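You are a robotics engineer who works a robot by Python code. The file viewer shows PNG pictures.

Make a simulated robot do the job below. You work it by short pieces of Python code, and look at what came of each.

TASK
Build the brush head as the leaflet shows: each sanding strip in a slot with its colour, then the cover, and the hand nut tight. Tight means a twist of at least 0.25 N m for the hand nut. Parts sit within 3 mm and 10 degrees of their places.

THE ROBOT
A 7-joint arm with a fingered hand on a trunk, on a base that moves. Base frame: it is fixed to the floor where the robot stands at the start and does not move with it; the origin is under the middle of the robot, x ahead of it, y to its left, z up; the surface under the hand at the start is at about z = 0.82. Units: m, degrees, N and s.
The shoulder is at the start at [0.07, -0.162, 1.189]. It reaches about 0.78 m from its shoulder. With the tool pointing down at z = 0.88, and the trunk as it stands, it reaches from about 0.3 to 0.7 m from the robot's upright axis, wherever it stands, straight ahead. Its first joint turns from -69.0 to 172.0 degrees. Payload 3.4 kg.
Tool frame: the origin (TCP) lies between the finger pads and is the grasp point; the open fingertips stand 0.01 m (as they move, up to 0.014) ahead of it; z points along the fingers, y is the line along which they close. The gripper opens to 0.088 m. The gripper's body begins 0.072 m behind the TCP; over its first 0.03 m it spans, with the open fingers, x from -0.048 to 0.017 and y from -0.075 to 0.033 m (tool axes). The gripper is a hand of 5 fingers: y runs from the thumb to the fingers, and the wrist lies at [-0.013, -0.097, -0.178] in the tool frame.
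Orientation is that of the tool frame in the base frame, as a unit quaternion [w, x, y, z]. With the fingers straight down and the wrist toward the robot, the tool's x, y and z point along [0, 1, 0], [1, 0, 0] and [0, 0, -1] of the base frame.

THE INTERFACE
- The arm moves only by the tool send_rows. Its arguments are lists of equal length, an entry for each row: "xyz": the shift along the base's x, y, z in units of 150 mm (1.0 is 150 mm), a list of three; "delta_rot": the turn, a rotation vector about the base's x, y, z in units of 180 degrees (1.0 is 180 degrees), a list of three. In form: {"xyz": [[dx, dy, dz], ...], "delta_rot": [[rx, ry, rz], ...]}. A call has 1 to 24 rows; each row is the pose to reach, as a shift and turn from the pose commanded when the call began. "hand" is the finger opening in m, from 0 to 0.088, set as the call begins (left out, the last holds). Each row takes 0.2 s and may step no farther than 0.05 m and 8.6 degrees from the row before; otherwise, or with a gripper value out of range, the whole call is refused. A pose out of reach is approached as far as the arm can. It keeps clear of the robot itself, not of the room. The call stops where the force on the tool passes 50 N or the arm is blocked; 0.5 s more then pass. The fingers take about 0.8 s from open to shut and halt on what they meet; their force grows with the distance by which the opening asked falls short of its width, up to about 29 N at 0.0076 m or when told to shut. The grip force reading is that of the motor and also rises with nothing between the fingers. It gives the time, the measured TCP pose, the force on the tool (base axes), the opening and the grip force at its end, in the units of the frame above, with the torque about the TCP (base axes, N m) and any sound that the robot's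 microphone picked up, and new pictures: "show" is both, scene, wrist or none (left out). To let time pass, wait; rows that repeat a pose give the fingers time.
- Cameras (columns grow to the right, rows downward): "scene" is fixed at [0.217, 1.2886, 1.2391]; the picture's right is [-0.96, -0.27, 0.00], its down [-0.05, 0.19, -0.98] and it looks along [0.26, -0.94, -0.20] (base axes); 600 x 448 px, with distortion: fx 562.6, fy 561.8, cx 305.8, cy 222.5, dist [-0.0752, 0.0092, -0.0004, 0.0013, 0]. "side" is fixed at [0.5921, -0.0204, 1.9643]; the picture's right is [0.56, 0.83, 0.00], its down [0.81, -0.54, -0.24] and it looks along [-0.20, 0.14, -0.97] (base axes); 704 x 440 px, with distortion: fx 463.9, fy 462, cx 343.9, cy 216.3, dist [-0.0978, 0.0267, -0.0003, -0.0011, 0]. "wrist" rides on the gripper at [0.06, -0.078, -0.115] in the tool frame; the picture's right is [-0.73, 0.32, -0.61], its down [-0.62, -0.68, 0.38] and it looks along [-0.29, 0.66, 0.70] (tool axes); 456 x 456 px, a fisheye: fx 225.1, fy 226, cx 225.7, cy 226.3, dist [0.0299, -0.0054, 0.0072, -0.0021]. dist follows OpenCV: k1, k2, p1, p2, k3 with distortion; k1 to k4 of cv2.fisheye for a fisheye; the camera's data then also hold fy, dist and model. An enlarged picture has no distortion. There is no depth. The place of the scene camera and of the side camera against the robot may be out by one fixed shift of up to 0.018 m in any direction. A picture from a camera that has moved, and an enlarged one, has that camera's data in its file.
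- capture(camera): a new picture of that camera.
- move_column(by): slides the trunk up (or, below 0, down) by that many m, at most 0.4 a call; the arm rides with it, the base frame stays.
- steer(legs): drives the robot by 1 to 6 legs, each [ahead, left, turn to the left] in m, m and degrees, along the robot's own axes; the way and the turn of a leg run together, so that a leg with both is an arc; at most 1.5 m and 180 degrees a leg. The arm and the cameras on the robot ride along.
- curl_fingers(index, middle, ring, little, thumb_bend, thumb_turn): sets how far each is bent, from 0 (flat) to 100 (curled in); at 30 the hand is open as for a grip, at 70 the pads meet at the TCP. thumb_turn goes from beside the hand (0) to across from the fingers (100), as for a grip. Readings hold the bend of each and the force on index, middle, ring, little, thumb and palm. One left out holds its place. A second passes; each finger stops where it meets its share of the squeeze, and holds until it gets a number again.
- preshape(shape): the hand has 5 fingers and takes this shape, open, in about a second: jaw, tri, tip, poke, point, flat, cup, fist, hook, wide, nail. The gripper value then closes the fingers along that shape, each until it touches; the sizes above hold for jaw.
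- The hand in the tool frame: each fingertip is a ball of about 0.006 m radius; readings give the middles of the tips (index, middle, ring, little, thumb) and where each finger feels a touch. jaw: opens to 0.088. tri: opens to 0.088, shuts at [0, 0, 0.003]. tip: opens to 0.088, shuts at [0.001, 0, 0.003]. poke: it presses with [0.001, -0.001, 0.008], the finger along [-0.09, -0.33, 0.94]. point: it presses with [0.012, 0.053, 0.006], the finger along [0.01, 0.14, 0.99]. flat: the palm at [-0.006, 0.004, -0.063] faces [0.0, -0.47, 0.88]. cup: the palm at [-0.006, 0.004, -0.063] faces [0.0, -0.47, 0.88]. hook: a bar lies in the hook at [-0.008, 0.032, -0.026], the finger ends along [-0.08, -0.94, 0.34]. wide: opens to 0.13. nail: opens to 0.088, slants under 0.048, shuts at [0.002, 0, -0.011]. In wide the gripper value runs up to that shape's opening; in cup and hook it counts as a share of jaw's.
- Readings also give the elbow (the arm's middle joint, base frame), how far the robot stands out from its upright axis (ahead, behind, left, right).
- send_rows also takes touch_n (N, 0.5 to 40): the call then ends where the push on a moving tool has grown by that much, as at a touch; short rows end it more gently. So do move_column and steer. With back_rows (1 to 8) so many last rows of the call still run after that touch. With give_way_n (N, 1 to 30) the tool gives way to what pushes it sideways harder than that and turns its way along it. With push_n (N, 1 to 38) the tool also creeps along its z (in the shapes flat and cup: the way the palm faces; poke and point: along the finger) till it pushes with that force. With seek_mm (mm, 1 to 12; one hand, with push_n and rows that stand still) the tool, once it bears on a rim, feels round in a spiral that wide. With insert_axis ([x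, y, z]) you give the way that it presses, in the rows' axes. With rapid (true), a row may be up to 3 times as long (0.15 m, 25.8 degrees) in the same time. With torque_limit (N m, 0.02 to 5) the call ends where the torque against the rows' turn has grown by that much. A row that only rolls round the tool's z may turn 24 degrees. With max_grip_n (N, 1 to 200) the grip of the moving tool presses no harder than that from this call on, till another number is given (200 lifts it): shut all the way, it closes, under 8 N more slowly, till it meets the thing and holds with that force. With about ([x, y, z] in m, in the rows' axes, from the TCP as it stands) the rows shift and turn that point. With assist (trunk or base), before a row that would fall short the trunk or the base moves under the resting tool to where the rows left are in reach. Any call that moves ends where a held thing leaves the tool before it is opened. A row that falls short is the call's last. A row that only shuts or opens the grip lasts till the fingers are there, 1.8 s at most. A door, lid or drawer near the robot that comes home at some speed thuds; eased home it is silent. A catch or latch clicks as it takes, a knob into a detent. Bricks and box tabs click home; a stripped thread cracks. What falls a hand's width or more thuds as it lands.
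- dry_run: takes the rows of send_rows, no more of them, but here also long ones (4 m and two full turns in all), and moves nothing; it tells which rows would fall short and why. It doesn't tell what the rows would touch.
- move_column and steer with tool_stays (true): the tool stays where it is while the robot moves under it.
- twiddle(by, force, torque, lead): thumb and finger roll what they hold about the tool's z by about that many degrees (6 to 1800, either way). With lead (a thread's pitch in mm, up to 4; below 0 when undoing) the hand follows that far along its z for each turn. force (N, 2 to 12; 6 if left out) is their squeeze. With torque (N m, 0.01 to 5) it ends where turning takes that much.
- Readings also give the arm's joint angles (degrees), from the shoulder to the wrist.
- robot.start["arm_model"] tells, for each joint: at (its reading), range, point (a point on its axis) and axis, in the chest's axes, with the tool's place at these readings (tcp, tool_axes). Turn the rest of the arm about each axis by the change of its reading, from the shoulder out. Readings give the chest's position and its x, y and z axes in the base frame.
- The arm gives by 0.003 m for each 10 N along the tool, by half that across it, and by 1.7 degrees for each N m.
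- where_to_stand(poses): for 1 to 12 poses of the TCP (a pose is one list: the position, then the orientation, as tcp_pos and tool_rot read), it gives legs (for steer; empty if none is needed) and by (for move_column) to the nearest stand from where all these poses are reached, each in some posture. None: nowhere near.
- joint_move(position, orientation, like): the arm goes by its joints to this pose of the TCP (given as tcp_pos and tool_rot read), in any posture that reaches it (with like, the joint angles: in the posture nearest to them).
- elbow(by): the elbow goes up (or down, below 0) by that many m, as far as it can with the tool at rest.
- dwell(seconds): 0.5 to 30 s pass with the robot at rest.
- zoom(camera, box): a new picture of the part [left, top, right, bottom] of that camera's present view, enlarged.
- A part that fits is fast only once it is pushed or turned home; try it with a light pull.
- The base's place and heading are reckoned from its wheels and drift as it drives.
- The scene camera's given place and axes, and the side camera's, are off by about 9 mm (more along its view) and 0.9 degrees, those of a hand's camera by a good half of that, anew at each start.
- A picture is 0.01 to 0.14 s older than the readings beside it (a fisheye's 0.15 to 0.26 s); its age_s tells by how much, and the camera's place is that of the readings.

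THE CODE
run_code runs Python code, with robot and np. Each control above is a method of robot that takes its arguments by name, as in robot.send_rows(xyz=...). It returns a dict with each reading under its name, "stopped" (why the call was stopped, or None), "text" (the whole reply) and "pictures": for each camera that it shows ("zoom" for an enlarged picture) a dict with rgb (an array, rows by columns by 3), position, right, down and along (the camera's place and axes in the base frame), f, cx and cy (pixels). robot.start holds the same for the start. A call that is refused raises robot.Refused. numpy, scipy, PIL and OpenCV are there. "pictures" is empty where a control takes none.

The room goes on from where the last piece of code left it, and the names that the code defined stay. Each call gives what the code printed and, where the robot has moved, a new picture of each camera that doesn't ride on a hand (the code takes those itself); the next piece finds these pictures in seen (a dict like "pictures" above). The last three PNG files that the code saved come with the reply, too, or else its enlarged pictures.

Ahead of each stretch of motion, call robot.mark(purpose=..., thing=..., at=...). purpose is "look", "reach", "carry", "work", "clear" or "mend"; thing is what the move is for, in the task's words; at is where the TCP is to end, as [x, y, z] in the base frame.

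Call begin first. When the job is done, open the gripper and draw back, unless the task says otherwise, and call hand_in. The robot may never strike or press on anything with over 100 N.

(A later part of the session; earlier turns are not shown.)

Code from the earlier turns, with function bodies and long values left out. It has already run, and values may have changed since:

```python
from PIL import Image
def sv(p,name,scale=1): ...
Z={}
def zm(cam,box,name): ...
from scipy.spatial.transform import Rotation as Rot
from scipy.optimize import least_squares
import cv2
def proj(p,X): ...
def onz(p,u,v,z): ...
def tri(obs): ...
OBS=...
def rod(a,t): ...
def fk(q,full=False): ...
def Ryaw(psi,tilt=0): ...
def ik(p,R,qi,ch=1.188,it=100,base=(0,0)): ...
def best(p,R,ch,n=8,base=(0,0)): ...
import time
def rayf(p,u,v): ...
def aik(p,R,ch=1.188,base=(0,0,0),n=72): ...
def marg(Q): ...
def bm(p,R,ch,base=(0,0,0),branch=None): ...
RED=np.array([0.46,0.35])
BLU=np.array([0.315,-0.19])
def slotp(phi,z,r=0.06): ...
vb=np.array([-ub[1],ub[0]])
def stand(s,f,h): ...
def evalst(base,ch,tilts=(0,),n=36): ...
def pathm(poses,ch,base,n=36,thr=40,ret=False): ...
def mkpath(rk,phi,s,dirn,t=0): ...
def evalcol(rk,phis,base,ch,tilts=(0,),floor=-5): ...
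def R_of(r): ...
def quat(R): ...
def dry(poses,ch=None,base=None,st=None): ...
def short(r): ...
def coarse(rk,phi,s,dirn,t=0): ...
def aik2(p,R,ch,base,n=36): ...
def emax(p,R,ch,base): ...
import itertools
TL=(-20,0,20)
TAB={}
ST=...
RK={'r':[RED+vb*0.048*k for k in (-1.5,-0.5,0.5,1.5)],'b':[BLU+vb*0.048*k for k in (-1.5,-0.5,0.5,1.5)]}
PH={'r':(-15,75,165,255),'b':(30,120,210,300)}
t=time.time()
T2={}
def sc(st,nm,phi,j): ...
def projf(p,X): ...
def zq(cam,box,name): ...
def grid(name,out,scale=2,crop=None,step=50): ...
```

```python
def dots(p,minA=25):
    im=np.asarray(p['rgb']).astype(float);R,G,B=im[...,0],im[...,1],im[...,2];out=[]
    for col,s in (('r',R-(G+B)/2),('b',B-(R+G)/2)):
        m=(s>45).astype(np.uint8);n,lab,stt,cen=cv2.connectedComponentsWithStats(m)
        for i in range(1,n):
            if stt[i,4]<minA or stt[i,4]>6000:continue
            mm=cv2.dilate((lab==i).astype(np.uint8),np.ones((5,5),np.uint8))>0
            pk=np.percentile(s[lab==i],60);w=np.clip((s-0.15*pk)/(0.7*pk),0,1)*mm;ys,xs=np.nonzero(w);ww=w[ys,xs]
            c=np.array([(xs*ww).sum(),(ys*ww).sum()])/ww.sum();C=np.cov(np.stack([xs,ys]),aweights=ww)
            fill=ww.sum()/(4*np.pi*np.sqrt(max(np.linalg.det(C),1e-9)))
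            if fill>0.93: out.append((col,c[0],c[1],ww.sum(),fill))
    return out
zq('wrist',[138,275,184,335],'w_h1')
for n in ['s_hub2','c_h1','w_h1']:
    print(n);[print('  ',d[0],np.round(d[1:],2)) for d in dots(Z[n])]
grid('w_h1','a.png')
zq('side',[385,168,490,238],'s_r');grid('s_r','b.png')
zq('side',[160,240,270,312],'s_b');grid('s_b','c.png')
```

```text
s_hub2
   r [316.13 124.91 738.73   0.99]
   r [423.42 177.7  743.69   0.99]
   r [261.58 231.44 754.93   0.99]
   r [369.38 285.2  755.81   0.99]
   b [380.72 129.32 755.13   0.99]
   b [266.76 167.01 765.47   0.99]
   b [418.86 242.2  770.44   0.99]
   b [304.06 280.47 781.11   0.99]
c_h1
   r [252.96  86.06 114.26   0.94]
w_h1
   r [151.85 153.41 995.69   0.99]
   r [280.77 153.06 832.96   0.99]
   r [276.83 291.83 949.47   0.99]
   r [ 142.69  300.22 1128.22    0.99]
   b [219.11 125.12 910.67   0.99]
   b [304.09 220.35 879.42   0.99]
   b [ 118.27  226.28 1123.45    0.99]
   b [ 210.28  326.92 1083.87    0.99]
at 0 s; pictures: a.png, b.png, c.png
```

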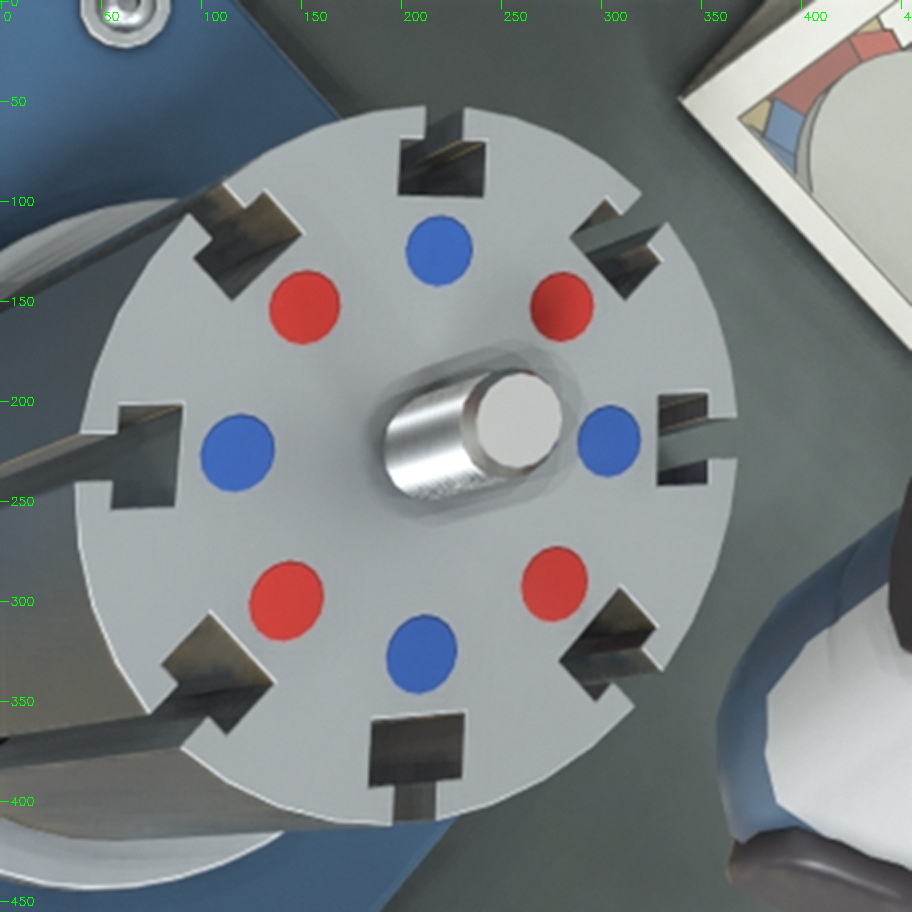

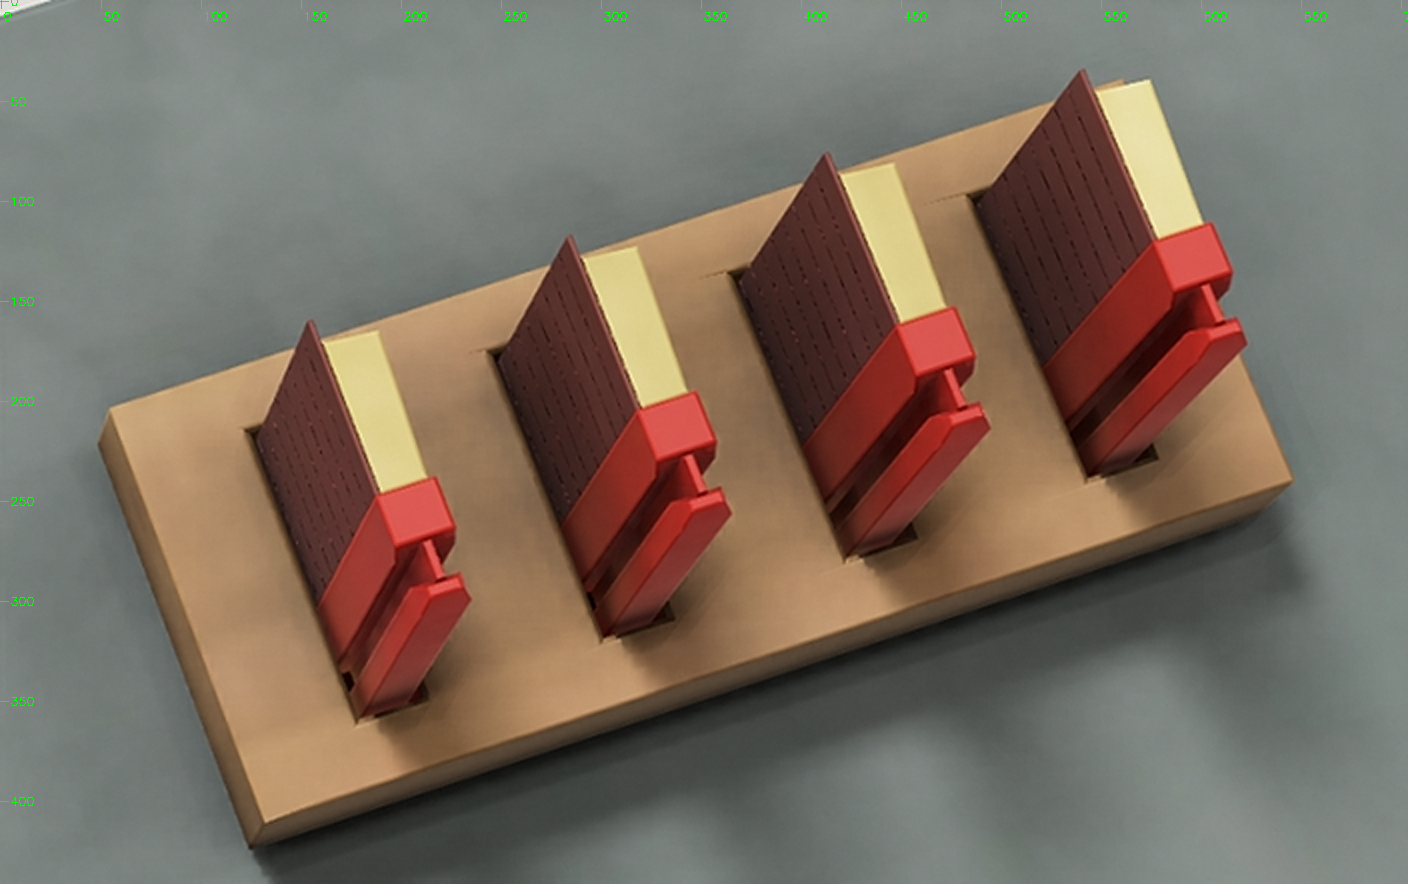

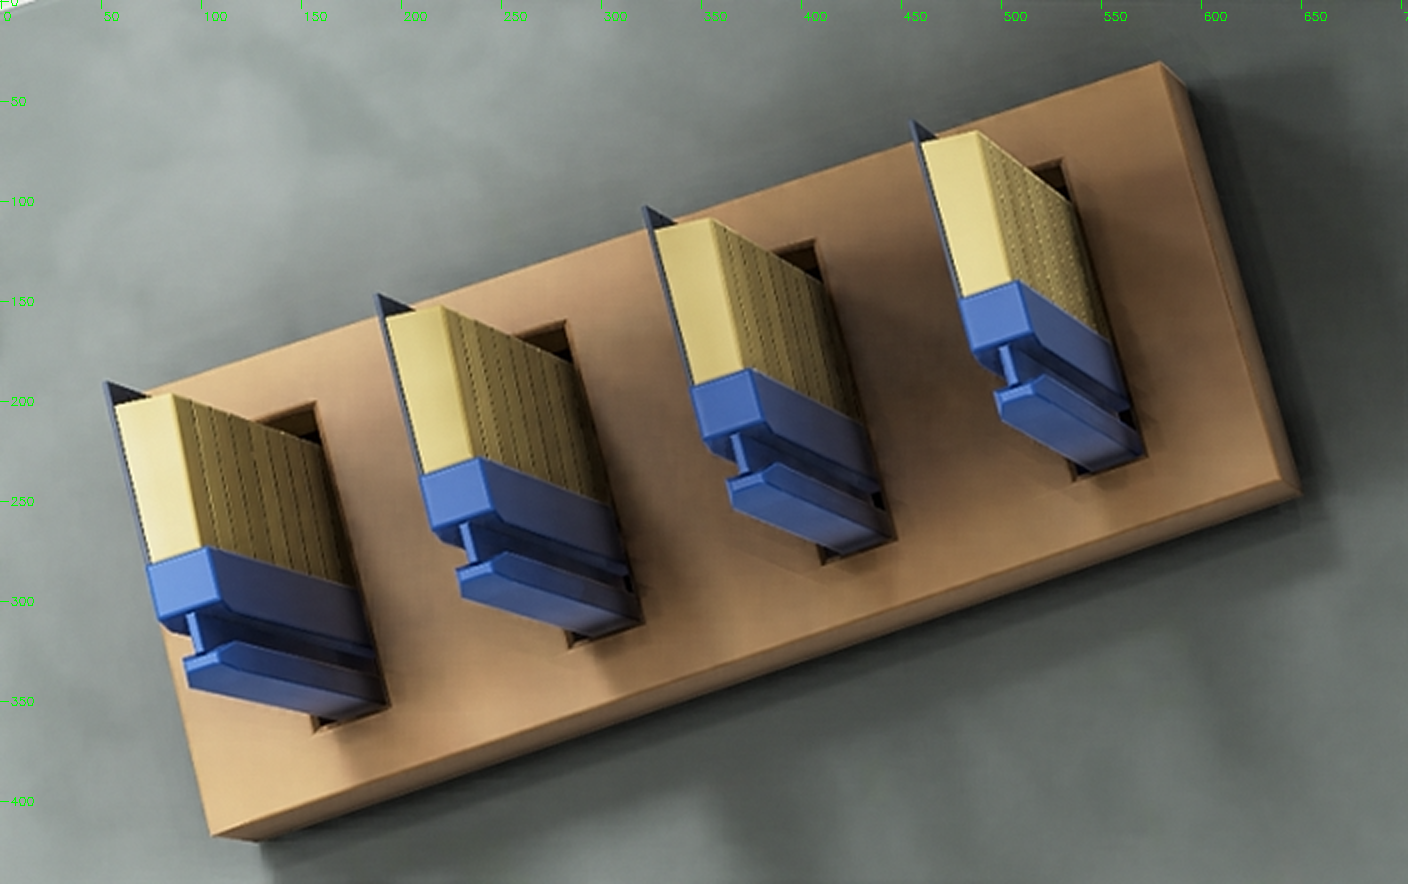

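```python
def h2(X,Y): return ((X+.5)/2-.5,(Y+.5)/2-.5)
PO=[] # (pointname, picture, u, v)
def add(pic,d,two=True):
    for k,(X,Y) in d.items(): PO.append((k,pic)+(h2(X,Y) if two else (X,Y)))
add('s_r',dict(rNR=(110,408),rFR=(264,823),rFL=(1293,481),rFRb=(250,848),rNRb=(98,442),r0bo=(379,331),r1bo=(637,247),r2bo=(894,163),r3bo=(1150,80),r0fl=(310,321),r1fl=(570,236),r2fl=(827,153),r3fl=(1083,70),
 r0ol=(435,477),r3ol=(1213,223),r0il=(454,527),r3il=(1231,270),r0or=(378,496),r3or=(1153,240),r0ir=(397,545),r3ir=(1173,289)))
add('c_r1',dict(r3bo=(661,203),r3fl=(751,180),r3ol=(459,154),r3il=(397,142),r3ir=(433,118),r3or=(501,131),rFL=(95,769),r2bo=(866,79),r2fl=(952,59)))
add('w_r1',dict(r0bo=(196,425),r0fl=(204,514),r0ol=(467,311),r0il=(552,272),r0ir=(607,333),r0or=(528,375),rFR=(902,519),rNR=(288,860),rNRb=(313,890)))
add('s_b',dict(bNL=(1161,61),bFL=(1282,478),bFR=(211,834),bFLb=(1302,494),b3bo=(977,130),b2bo=(711,218),b1bo=(443,306),b0bo=(173,394),b3fl=(912,121),b2fl=(644,206),b1fl=(376,293),b0fl=(105,381)))
add('c_red',dict(rNL=(268,374),rNR=(494,200),rNLb=(268,431),rFLb=(87,385)),False)
add('c_blue',dict(bNL=(327,310),bFL=(152,285),bNR=(460,209),bFLb=(151,335)),False)
add('w_blue',dict(bNL=(196,158),bFL=(255,66),bNR=(349,310)),False)
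add('w_red',dict(rFL=(177,81)),False)
add('c_h1',{'d75':(507,173),'d120':(611,175),'d165':(686,161),'d210':(690,139),'d255':(620,123),'d-15':(445,134),'d30':(438,156)})
add('s_hub2',{'d165':(316.13,124.91),'d75':(423.42,177.7),'d255':(261.58,231.44),'d-15':(369.38,285.2),'d120':(380.72,129.32),'d210':(266.76,167.01),'d30':(418.86,242.2),'d300':(304.06,280.47)},False)
add('w_h1',{'d75':(151.85,153.41),'d-15':(280.77,153.06),'d255':(276.83,291.83),'d165':(142.69,300.22),'d30':(219.11,125.12),'d300':(304.09,220.35),'d120':(118.27,226.28),'d210':(210.28,326.92)},False)
add('w_h1',dict(stud=(518,420)))
for k in ['scrNR','scrNL','scrFL','nut','cov']:
    for n,u,v in OBS[k]:PO.append((k,n,u,v))
PO+= [('stud','s_hub2',341,187),('stud','c_hub',229,9)]
def camof(n): return {'s':'side','c':'scene','w':'wrist'}[n[0]]
def corr(p,c):
    R=Rot.from_rotvec(np.radians(c[3:6])).as_matrix();q=dict(p)
    q['position']=np.array(p['position'])+np.array(c[:3])/1000
    for k in ('right','down','along'):q[k]=R@np.array(p[k])
    return q
def Rz_(a): return rod([0,0,1],np.radians(a))
par=dict(hx=443,hy=53,hz=980,ha=-15,rd=22,stud=25,zt=825,rh=25,rl=110,rw=44,rx=460,ry=350,ra=-15,bx=315,by=-190,ba=-15,pitch=48,sh=95,bo=-25,bl=5,fl=-30,fy=-5,so=4,si=14,sw=6)
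free=['scrNR','scrNL','scrFL','nut','cov']
for k in free:
    X=tri(OBS[k])[0]*1000
    for i,a in enumerate('xyz'):par[k+a]=X[i]
for c in ('side','scene','wrist'):
    for i in range(6):par[c+str(i)]=0.
for c in 'rb':
    for j in range(4):
        for a in 'xy':par[f'{c}{j}d{a}']=0.
def point(P,k):
    if k in free:return np.array([P[k+a] for a in 'xyz'])/1000
    if k=='stud':return np.array([P['hx'],P['hy'],P['hz']+P['stud']])/1000
    if k[0]=='d':
        a=np.radians(float(k[1:])+15+P['ha']);return np.array([P['hx']+P['rd']*np.cos(a),P['hy']+P['rd']*np.sin(a),P['hz']])/1000
    c=k[0]
    if k[1] in 'NF': l=[P['rw']*(1 if k[1]=='F' else -1),P['rl']*(1 if k[2]=='L' else -1),P['zt']+(0 if k.endswith('b') else P['rh'])]
    else:
        x,y={'bo':(P['bo'],P['bl']),'fl':(P['fl'],P['fy']),'ol':(P['so'],P['sw']),'or':(P['so'],-P['sw']),'il':(P['si'],P['sw']),'ir':(P['si'],-P['sw'])}[k[2:]]
        l=[x+P[k[:2]+'dx'],y+P['pitch']*(int(k[1])-1.5)+P[k[:2]+'dy'],P['zt']+P['sh']]
    return (Rz_(P[c+'a'])@l+[P[c+'x'],P[c+'y'],0])/1000
keys=list(par)
def res(x):
    P=dict(zip(keys,x));r=[];C={}
    for k,n,u,v in PO:
        if n not in C:C[n]=corr(Z[n],[P[camof(n)+str(i)] for i in range(6)])
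        s=0.3 if k[0]=='d' and n!='c_h1' else 1.0
        r+=list((proj(C[n],point(P,k))-[u,v])/s)
    for c,(sp,sr) in dict(side=(10,0.6),scene=(10,0.6),wrist=(3,0.35)).items():
        r+=[P[c+str(i)]/(sp if i<3 else sr) for i in range(6)]
    r+=[P[k]/0.4 for k in keys if k[2:] in('dx','dy')]
    r+=[(P['scrNRz']-P['scrNLz'])/.3,(P['scrNRz']-P['scrFLz'])/.3]
    return np.array(r)
sol=least_squares(res,np.array(list(par.values()),float),loss='soft_l1');P0=dict(zip(keys,sol.x))
print({k:round(v,2) for k,v in P0.items()})
rr=res(sol.x);print(np.sqrt(np.mean(rr[:2*len(PO)]**2)),[(PO[i][:2],rr[2*i:2*i+2].round(1)) for i in range(len(PO)) if np.abs(rr[2*i:2*i+2]).max()>1.5])
```

```text
{'hx': np.float64(444.32), 'hy': np.float64(58.1), 'hz': np.float64(972.23), 'ha': np.float64(-14.77), 'rd': np.float64(22.47), 'stud': np.float64(25.69), 'zt': np.float64(816.84), 'rh': np.float64(25.61), 'rl': np.float64(109.61), 'rw': np.float64(44.77), 'rx': np.float64(460.03), 'ry': np.float64(353.48), 'ra': np.float64(-14.79), 'bx': np.float64(312.83), 'by': np.float64(-205.8), 'ba': np.float64(-14.76), 'pitch': np.float64(51.85), 'sh': np.float64(104.93), 'bo': np.float64(-23.31), 'bl': np.float64(5.97), 'fl': np.float64(-29.32), 'fy': np.float64(-5.39), 'so': np.float64(6.54), 'si': np.float64(16.68), 'sw': np.float64(5.64), 'scrNRx': np.float64(370.95), 'scrNRy': np.float64(16.13), 'scrNRz': np.float64(830.62), 'scrNLx': np.float64(401.41), 'scrNLy': np.float64(131.94), 'scrNLz': np.float64(830.62), 'scrFLx': np.float64(517.2), 'scrFLy': np.float64(101.14), 'scrFLz': np.float64(830.62), 'nutx': np.float64(276.02), 'nuty': np.float64(-22.62), 'nutz': np.float64(836.62), 'covx': np.float64(855.24), 'covy': np.float64(305.85), 'covz': np.float64(832.87), 'side0': np.float64(7.58), 'side1':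 np.float64(2.95), 'side2': np.float64(-13.04), 'side3': np.float64(0.19), 'side4': np.float64(0.37), 'side5': np.float64(0.48), 'scene0': np.float64(-1.6), 'scene1': np.float64(3.91), 'scene2': np.float64(6.53), 'scene3': np.float64(0.85), 'scene4': np.float64(-0.25), 'scene5': np.float64(0.05), 'wrist0': np.float64(-0.41), 'wrist1': np.float64(-0.59), 'wrist2': np.float64(0.22), 'wrist3': np.float64(-0.4), 'wrist4': np.float64(0.34), 'wrist5': np.float64(-0.26), 'r0dx': np.float64(0.06), 'r0dy': np.float64(-0.14), 'r1dx': np.float64(0.02), 'r1dy': np.float64(-0.15), 'r2dx': np.float64(-0.03), 'r2dy': np.float64(-0.05), 'r3dx': np.float64(-0.15), 'r3dy': np.float64(-0.03), 'b0dx': np.float64(0.05), 'b0dy': np.float64(0.05), 'b1dx': np.float64(0.04), 'b1dy': np.float64(-0.0), 'b2dx': np.float64(-0.01), 'b2dy': np.float64(-0.1), 'b3dx': np.float64(0.01), 'b3dy': np.float64(-0.06)}
1.1824708501677685 [(('r3ol', 's_r'), array([-1.8, -0.2])), (('r3bo', 'c_r1'), array([ 0.3, -1.6])), (('r3ol', 'c_r1'), array([-1.8,  2.2])), (('r3il', 'c_r1'), array([-5.4,  1.5])), (('r0or', 'w_r1'), array([-1. , -2.2])), (('bNL', 'w_blue'), array([7.1, 8.4])), (('bFL', 'w_blue'), array([8.7, 1.7]))]
at 0 s; pictures: none, as the robot has not moved
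```

```python
P0={k:float(v) for k,v in P0.items()}
CC={c:np.array([P0[c+str(i)] for i in range(6)]) for c in ('side','scene','wrist')}
def ZC(n): return corr(Z[n],CC[camof(n)])
hubc=np.array([P0['hx'],P0['hy'],P0['hz']])/1000
def hubloc(n,X,Y,phi,z=0):
    w=onz(ZC(n),*h2(X,Y),hubc[2]+z);return (Rz_(-(phi+15+P0['ha']))@(w-hubc)*1000)[:2].round(2)
print('slot120',[hubloc('w_h1',*p,120) for p in [(184,403),(175,506),(111,508),(111,481),(75,482),(81,432),(117,432),(119,406)]])
print('slot210',[hubloc('w_h1',*p,210) for p in [(371,716),(465,711),(462,778),(436,780),(436,819),(392,824),(393,785),(368,787)]])
print('slot30',[hubloc('w_h1',*p,30) for p in [(398,194),(484,197),(487,141),(463,139),(464,107),(426,105),(425,137),(401,139)]])
# hub height from scene
c=ZC('c_h1')
for z in (0.094,0.096,0.098,0.1):
    print(z,proj(c,hubc+Rz_(75+15+P0['ha'])@[0.038,-0.0022,-z])*2+.5)
print(proj(c,hubc+Rz_(75+15+P0['ha'])@[0.038,0.0022,0])*2+.5)
ztop=(P0['zt']+P0['sh'])/1000
def stloc(n,X,Y,c_,j,dz=0):
    w=onz(ZC(n),*h2(X,Y),ztop+dz)*1000;l=Rz_(-P0[c_+'a'])@(w-[P0[c_+'x'],P0[c_+'y'],0]);return (l[:2]-[0,P0['pitch']*(j-1.5)]).round(2)
print('foot top r0 side',[stloc('s_r',*p,'r',0) for p in [(427,582),(459,573),(463,587),(432,596),(421,541),(431,539),(443,577),(326,343)]])
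print('foot top r0 wrist',[stloc('w_r1',*p,'r',0) for p in [(613,264),(654,247),(675,279),(646,270),(585,294),(245,497)]])
print('foot top b0 side',[stloc('s_b',*p,'b',0) for p in [(183,659),(214,649),(218,663),(186,671),(148,566),(207,547),(219,600),(159,619),(116,405)]])
zq('side',[404,200,426,228],'s_f');grid('s_f','a.png');zq('scene',[274,288,304,310],'c_f');grid('c_f','b.png')
```

```text
slot120 [array([28.78, -5.51]), array([28.87,  5.38]), array([35.72,  5.31]), array([35.97,  2.51]), array([39.76,  2.48]), array([39.62, -2.7 ]), array([35.79, -2.6 ]), array([35.82, -5.34])]
slot210 [array([28.51, -5.47]), array([28.86,  5.5 ]), array([35.81,  5.45]), array([35.74,  2.4 ]), array([39.72,  2.59]), array([39.73, -2.46]), array([35.8 , -2.56]), array([35.74, -5.4 ])]
slot30 [array([29.09,  5.39]), array([28.95, -5.43]), array([35.77, -5.54]), array([35.92, -2.45]), array([39.85, -2.41]), array([39.9 ,  2.44]), array([36.01,  2.38]), array([35.67,  5.37])]
0.094 [449.162  737.9398]
0.096 [449.0773 749.423 ]
0.098 [448.9927 760.8984]
0.1 [448.9081 772.3663]
[477.2927 192.1937]
foot top r0 side [array([25.09, -2.92]), array([25.36,  3.3 ]), array([28.1 ,  3.04]), array([27.89, -3.  ]), array([17.39, -1.19]), array([17.62,  0.7 ]), array([25.14,  0.22]), array([-24.12,  -4.45])]
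foot top r0 wrist [array([23.2,  3.2]), array([28.49,  3.07]), array([27.65, -2.57]), array([25.73,  0.42]), array([18.1 ,  0.82]), array([-25.05,  -5.58])]
foot top b0 side [array([25.41, -3.41]), array([25.44,  2.42]), array([28.17,  2.53]), array([27.72, -3.39]), array([ 6.7 , -5.66]), array([6.76, 5.5 ]), array([16.98,  5.36]), array([16.85, -5.94]), array([-24.36,  -4.53])]
at 0 s; pictures: a.png, b.png
```

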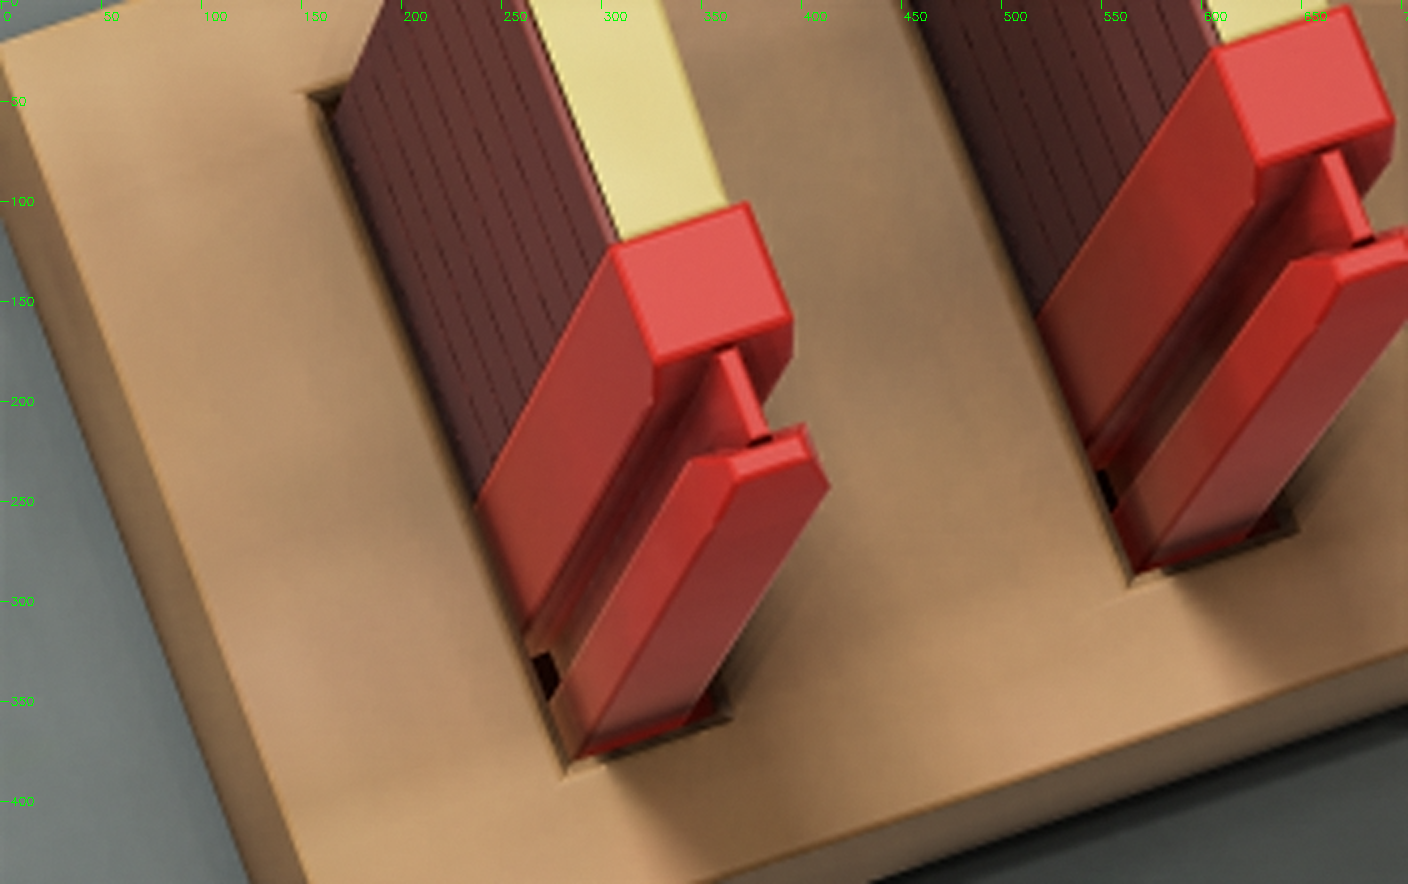

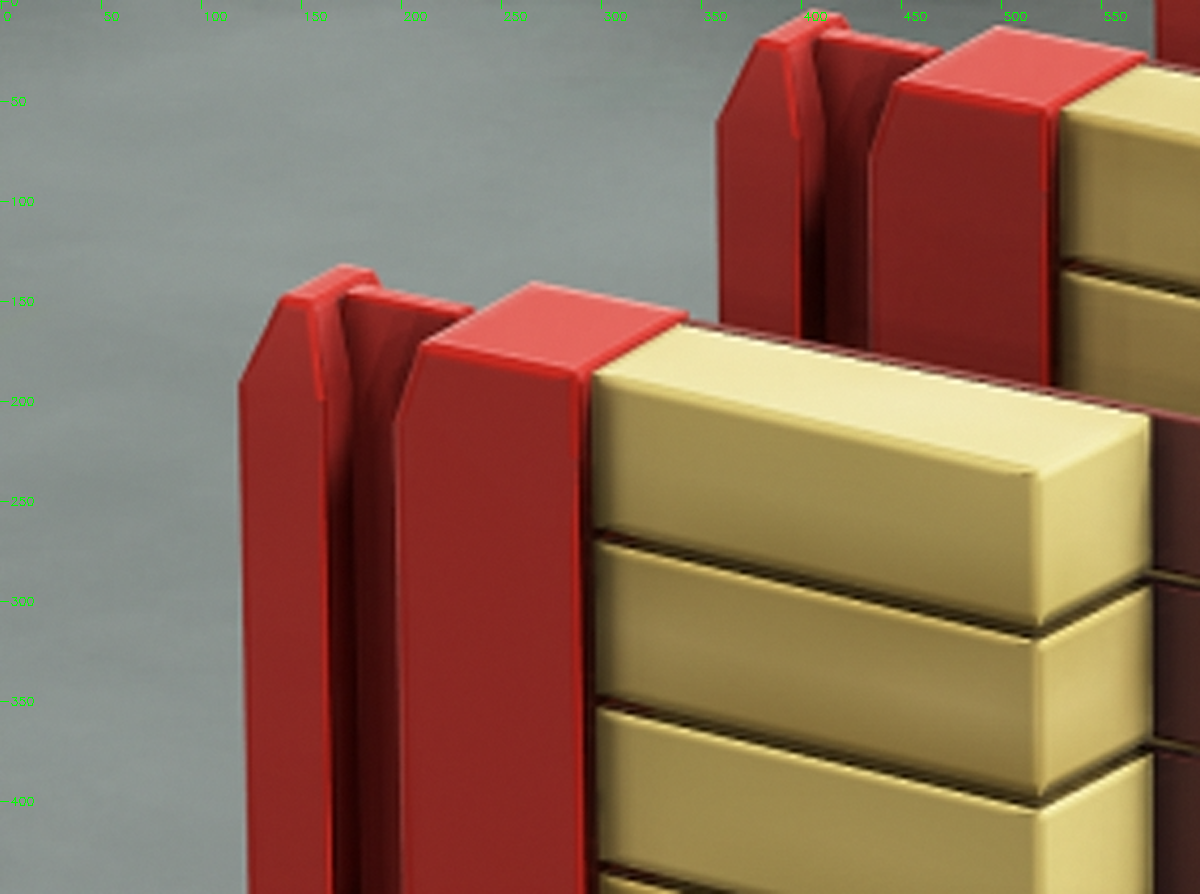

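```python
from scipy.spatial import ConvexHull
from scipy.ndimage import map_coordinates, gaussian_filter
SD=dict(f0=29.4,f1=35.2,fw=4.8,fc=1.5,fcw=1.8,fh=6.,s0=40.5,s1=52.5,sw=5.8,sc=1.7,sh=5.,b1=82.6,br=-4.2,be=-5.6,fl1=88.4,fy0=4.6,fy1=5.6,fy1r=5.6,L=99.6,bt=0.3)
def prism(rings):
    V=[];E=[]
    for i,(z,pts) in enumerate(rings):
        n=len(pts);V+=[(x,y,z) for x,y in pts]
        if i in(0,len(rings)-1):E+=[(i*n+k,i*n+(k+1)%n) for k in range(n)]
        if i:E+=[((i-1)*n+k,i*n+k) for k in range(n)]
    return np.array(V)/1000,E
def rect(x0,x1,y0,y1):return [(x0,y0),(x1,y0),(x1,y1),(x0,y1)]
def stripparts(D):
    L=D['L'];a=rect(D['f0']+D['fc'],D['f1']-D['fc'],-D['fw']+D['fcw'],D['fw']-D['fcw']);b=rect(D['f0'],D['f1'],-D['fw'],D['fw'])
    foot=prism([(0,a),(-D['fh'],b),(-L+D['fh'],b),(-L,a)])
    w=rect(D['f1']-1.5,D['s0']+1.7,-1,1);web=prism([(-1,w),(-L+1,w)]);web=(web[0],[])
    a=rect(D['s0']+D['sc'],D['s1'],-D['sw'],D['sw']);b=rect(D['s0'],D['s1'],-D['sw'],D['sw'])
    sp=prism([(0,a),(-D['sh'],b),(-L+D['sh'],b),(-L,a)])
    q=[(D['s1'],D['br']),(D['b1'],D['be']),(D['b1'],D['fy0']),(D['s1'],D['fy0'])];br=prism([(-D['bt'],q),(-L+D['bt'],q)])
    br=(br[0],[e for e in br[1] if e not in((3,0),(7,4),(0,4),(3,7))])
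    q=[(D['s1'],D['fy0']),(D['fl1'],D['fy0']),(D['fl1'],D['fy1']),(D['s1'],D['fy1r'])];fl=prism([(-D['bt'],q),(-L+D['bt'],q)])
    fl=(fl[0],[(2,3),(6,7),(2,6),(1,5)])
    return [foot,web,sp,br,fl]
def samples(parts,step=0.002):
    S_=[]
    for i,(V,E) in enumerate(parts):
        for a,b in E:
            n=max(1,int(np.linalg.norm(V[a]-V[b])/step))
            S_+=[(i,a,b,(k+.5)/n) for k in range(n)]
    return S_
def spts(parts,S_):
    off=np.cumsum([0]+[len(p[0]) for p in parts]);V=np.vstack([p[0] for p in parts]);S_=np.array(S_)
    i=S_[:,0].astype(int);A=V[off[i]+S_[:,1].astype(int)];B=V[off[i]+S_[:,2].astype(int)];t=S_[:,3:4]
    d=B-A;return A+d*t,d/np.linalg.norm(d,axis=1)[:,None]
def hulls(parts,T): return [ConvexHull(V@T[:3,:3].T+T[:3,3]).equations for V,E in parts]
def visible(X,o,HU,eps=0.00012):
    vis=np.ones(len(X),bool);d=o-X
    for eq in HU:
        num=-(X@eq[:,:3].T+eq[:,3]+eps);den=d@eq[:,:3].T
        with np.errstate(divide='ignore',invalid='ignore'):t=num/den
        lo=np.where(den<0,t,-np.inf).max(1);hi=np.where(den>0,t,np.inf).min(1)
        vis&=~((np.maximum(lo,0)<np.minimum(hi,1)))
    return vis
def T_(R,p): T=np.eye(4);T[:3,:3]=R;T[:3,3]=p;return T
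def ap(T,X): return np.asarray(X)@T[:3,:3].T+T[:3,3]
def findedges(p,X,Dv,rad,mask=None,thr=5):
    if '_g' not in p: p['_g']=np.stack([gaussian_filter(np.sqrt(np.asarray(p['rgb'])[...,c].astype(float)*255),0.8) for c in range(3)])
    G=p['_g'];u=proj(p,X);t=proj(p,X+Dv*1e-4)-u;t/=np.linalg.norm(t,axis=1)[:,None]+1e-12;n=np.stack([-t[:,1],t[:,0]],1)
    s=np.arange(-rad-1,rad+1.01,0.5);pr=0
    for k in(-2,0,2):
        pts=u[:,None]+s[None,:,None]*n[:,None]+k*t[:,None]
        pr=pr+np.stack([map_coordinates(G[c],[pts[...,1],pts[...,0]],order=1,mode='nearest') for c in range(3)],-1)/3
    g=np.linalg.norm(pr[:,2:]-pr[:,:-2],axis=-1);s=s[1:-1]
    pk=np.zeros_like(g,bool);pk[:,1:-1]=(g[:,1:-1]>=g[:,:-2])&(g[:,1:-1]>g[:,2:])
    sc_=np.where(pk,np.minimum(g,25)*np.exp(-0.5*(s/(0.6*rad))**2)+0.01*g,0);i=sc_.argmax(1).clip(1,len(s)-2);r=np.arange(len(u))
    a,b,c=g[r,i-1],g[r,i],g[r,i+1];off=s[i]+0.5*np.clip(0.5*(a-c)/(a-2*b+c-1e-9),-1,1)
    H_,W_=G.shape[1:];ok=(sc_[r,i]>0)&(b>thr)&(u[:,0]>4)&(u[:,1]>4)&(u[:,0]<W_-5)&(u[:,1]<H_-5)
    if mask is not None: ok&=mask[u[:,1].round().astype(int).clip(0,H_-1),u[:,0].round().astype(int).clip(0,W_-1)]
    return u+off[:,None]*n,n,ok
def overlay(p,U,out,scale=2,U2=None):
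    im=cv2.resize(np.asarray(p['rgb']),None,fx=scale,fy=scale,interpolation=cv2.INTER_CUBIC).copy()
    for UU,col in((U2,(255,0,255)),(U,(0,255,0))):
        if UU is None:continue
        for u,v in UU:
            if abs(u)<5000 and abs(v)<5000:cv2.circle(im,(int(round(((u+.5)*scale-.5)*4)),int(round(((v+.5)*scale-.5)*4))),5,col,-1,cv2.LINE_AA,2)
    if out:Image.fromarray(im).save(out)
    return im
def rackT(P,c,j):
    R=Rz_(P[c+'a']);o=(R@[59.0,P['pitch']*(j-1.5),P['zt']+P['sh']]+[P[c+'x'],P[c+'y'],0])/1000
    return T_(R@Rz_(180),o)
def rackhull(P,c):
    V=np.array([[x*P['rw'],y*P['rl'],P['zt']+z*P['rh']] for x in(-1,1) for y in(-1,1) for z in(0,1)])
    return ConvexHull((V@Rz_(P[c+'a']).T+[P[c+'x'],P[c+'y'],0])/1000).equations
def dT(x,c=(0.056,0,-0.05)):
    R=Rot.from_rotvec(np.radians(x[3:6])).as_matrix();c=np.array(c);return T_(R,np.array(x[:3])/1000+c-R@c)
views={'r':['s_r','s_f','c_r1','c_f','w_r1','c_red','w_red'],'b':['s_b','c_blue']}
dk=[k for k in SD if k not in('L','s1')];D=dict(SD);XS=np.zeros((8,6));PC={n:ZC(n) for v in views.values() for n in v}
SS=samples(stripparts(SD))
for rad in (5,3,2.5):
    parts=stripparts(D);X,Dv=spts(parts,SS);M=[]
    for ci,c in enumerate('rb'):
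        Ts=[rackT(P0,c,j)@dT(XS[ci*4+j]) for j in range(4)];HU=sum([hulls(parts,T) for T in Ts],[])+[rackhull(P0,c)]
        for n in views[c]:
            for j,T in enumerate(Ts):
                Xw=ap(T,X);u,nn,ok=findedges(PC[n],Xw,Dv@T[:3,:3].T,rad*max(1,PC[n]['f']/4000));ok&=visible(Xw,PC[n]['position'],HU)
                M.append((c,ci,j,n,ok,u[ok],nn[ok]))
    def rs(x):
        DD=dict(D);DD.update(zip(dk,x[:len(dk)]));xs=x[len(dk):].reshape(8,6);X=spts(stripparts(DD),SS)[0];r=[]
        for c,ci,j,n,ok,u,nn in M:
            if ok.any():r.append(((proj(PC[n],ap(rackT(P0,c,j)@dT(xs[ci*4+j]),X[ok]))-u)*nn).sum(1)/max(1,PC[n]['f']/4000))
        r.append((xs/[0.3,0.3,0.1,0.2,0.2,0.3]).ravel());r.append(np.array([DD[k]-SD[k] for k in dk])/0.5)
        return np.concatenate(r)
    so=least_squares(rs,np.r_[[D[k] for k in dk],XS.ravel()],loss='cauchy',f_scale=0.7,max_nfev=12)
    D.update(zip(dk,so.x[:len(dk)]));XS=so.x[len(dk):].reshape(8,6);print(np.median(np.abs(so.fun)))
print({k:round(float(v),2) for k,v in D.items()});print(XS.round(2))
X=spts(stripparts(D),SS)[0]
for n,o in(('c_r1','a.png'),('s_f','b.png')):
    overlay(PC[n],np.vstack([proj(PC[n],ap(rackT(P0,c,j)@dT(XS[ci*4+j]),X[ok])) for c,ci,j,m,ok,u,nn in M if m==n and ok.any()]),o)
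```

```text
0.3602575463536237
0.3394119021701054
0.3308144405215153
{'f0': 28.99, 'f1': 34.9, 'fw': 4.94, 'fc': 1.99, 'fcw': 1.79, 'fh': 4.75, 's0': 40.18, 's1': 52.5, 'sw': 6.07, 'sc': 2.1, 'sh': 5.21, 'b1': 82.41, 'br': -4.34, 'be': -6.03, 'fl1': 88.32, 'fy0': 4.94, 'fy1': 6.11, 'fy1r': 6.0, 'L': 99.6, 'bt': 0.66}
[[ 0.23 -0.05  0.27 -0.09 -0.11 -0.38]
 [ 0.18 -0.13  0.38 -0.09 -0.05 -0.25]
 [ 0.29 -0.31  0.36 -0.21 -0.14 -0.33]
 [ 0.36 -0.51  0.39 -0.44 -0.24 -0.24]
 [ 0.21  0.1   0.07 -0.08 -0.06 -0.07]
 [ 0.15  0.04  0.17 -0.18  0.02 -0.05]
 [ 0.15  0.1   0.14 -0.14  0.05 -0.09]
 [ 0.24  0.17  0.1  -0.16 -0.01 -0.22]]
at 0 s; pictures: a.png, b.png
```

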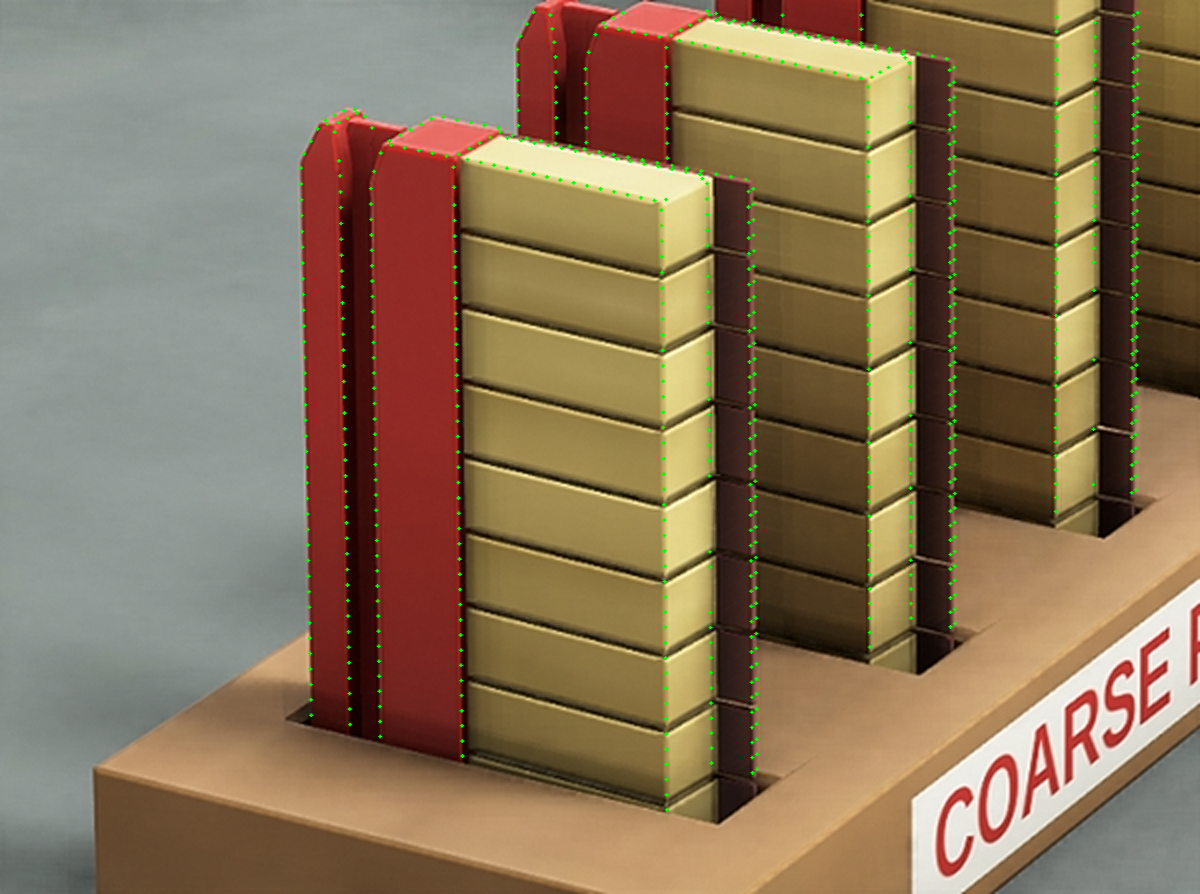

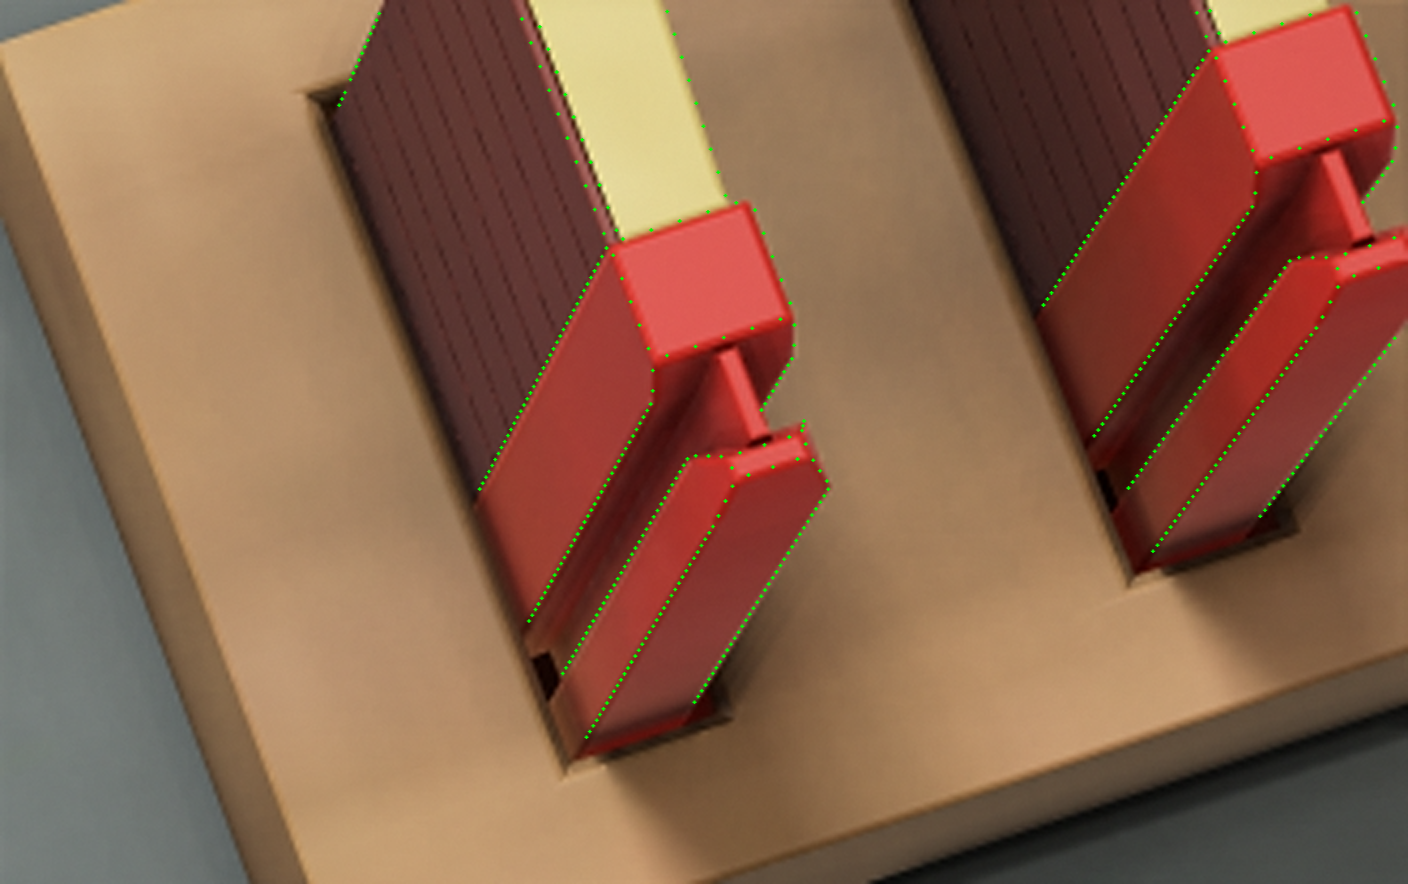

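```python
SD=dict(f0=29.4,f1=35.35,fw=4.95,fc=2.0,fcw=1.9,fh=5.,s0=40.6,s1=52.8,sw=6.0,sc=2.05,sh=5.1,b1=82.75,br=-4.3,be=-6.0,fl1=88.65,fy0=4.95,fy1=6.05,fy1r=6.0,L=99.6,bt=0.6)
PARTS=stripparts(SD);SS=samples(PARTS);SX,SDv=spts(PARTS,SS)
RT={(c,j):rackT(P0,c,j)@dT(XS[ci*4+j])@T_(np.eye(3),[-0.00035,0,0]) for ci,c in enumerate('rb') for j in range(4)}
GX=0.067
H=hubc[:2].copy()
def slotp(phi,z,r=GX): return np.r_[H+r*np.array([np.cos(np.radians(phi)),np.sin(np.radians(phi))]),z]
RK={c:[ap(RT[c,j],[GX,0,0])[:2] for j in range(4)] for c in 'rb'};print(RK, RT['r',0][2,3])
def mk(rk,phi,s,d):
    y0=165+s;N=max(3,int(abs(d)/18)+1);a=np.r_[rk,0.97];b=slotp(phi,1.08)
    return [(np.r_[rk,0.912],Ryaw(y0))]+[(a+(b-a)*k/N+[0,0,0.05*np.sin(np.pi*k/N)],Ryaw(y0+d*k/N)) for k in range(N+1)]+[(slotp(phi,0.965),Ryaw(y0+d))]
jobsR=[(165,-90,0),(75,-90,-90),(-15,-90,-180),(255,90,90)]
t=time.time();L=[]
for s in (0.2,0.27,0.34,0.41,0.48):
  for f in (-0.17,-0.12,-0.07):
    for h in (25,35,45,55):
      for ch in (1.38,1.44):
        b=stand(s,f,h);Mx=np.array([[pathm(mk(RK['r'][j],*jb),ch,b) for j in range(4)] for jb in jobsR])
        v,pm=max((min(Mx[i,pm[i]] for i in range(4)),pm) for pm in itertools.permutations(range(4)))
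        L.append((round(v,1),s,f,h,ch,pm,[round(Mx[i,pm[i]]) for i in range(4)]))
L.sort(key=lambda a:-a[0]);[print(l) for l in L[:14]];print(time.time()-t)
```

```text
{'r': [array([0.4327, 0.2803]), array([0.4459, 0.3305]), array([0.4591, 0.3807]), array([0.4724, 0.4308])], 'b': [array([ 0.2854, -0.2792]), array([ 0.2986, -0.2291]), array([ 0.3118, -0.1789]), array([ 0.325 , -0.1288])]} 0.921937022089422
(np.float64(8.9), 0.2, -0.17, 55, 1.44, (3, 1, 2, 0), [10, 11, 11, 9])
(np.float64(7.9), 0.27, -0.17, 45, 1.44, (3, 1, 2, 0), [11, 14, 9, 8])
(np.float64(5.9), 0.27, -0.17, 45, 1.38, (3, 1, 2, 0), [6, 7, 8, 8])
(np.float64(5.8), 0.2, -0.17, 45, 1.44, (3, 2, 1, 0), [14, 15, 9, 6])
(np.float64(5.4), 0.2, -0.17, 45, 1.38, (3, 2, 1, 0), [10, 11, 9, 5])
(np.float64(4.4), 0.2, -0.12, 55, 1.44, (3, 1, 2, 0), [10, 6, 8, 4])
(np.float64(4.4), 0.34, -0.17, 35, 1.44, (3, 1, 2, 0), [10, 18, 8, 4])
(np.float64(4.3), 0.34, -0.17, 35, 1.38, (3, 1, 2, 0), [7, 12, 7, 4])
(np.float64(3.9), 0.34, -0.17, 45, 1.44, (0, 3, 2, 1), [4, 17, 4, 7])
(np.float64(3.7), 0.2, -0.17, 55, 1.38, (3, 2, 1, 0), [4, 9, 5, 10])
(np.float64(3.7), 0.34, -0.17, 45, 1.38, (3, 1, 2, 0), [4, 11, 4, 16])
(np.float64(3.5), 0.41, -0.17, 35, 1.44, (0, 2, 3, 1), [3, 20, 6, 6])
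(np.float64(3.4), 0.27, -0.17, 55, 1.44, (3, 1, 2, 0), [3, 14, 6, 5])
(np.float64(2.4), 0.41, -0.17, 25, 1.44, (3, 2, 1, 0), [11, 25, 4, 2])
29.992501974105835
at 0 s; pictures: none, as the robot has not moved
```

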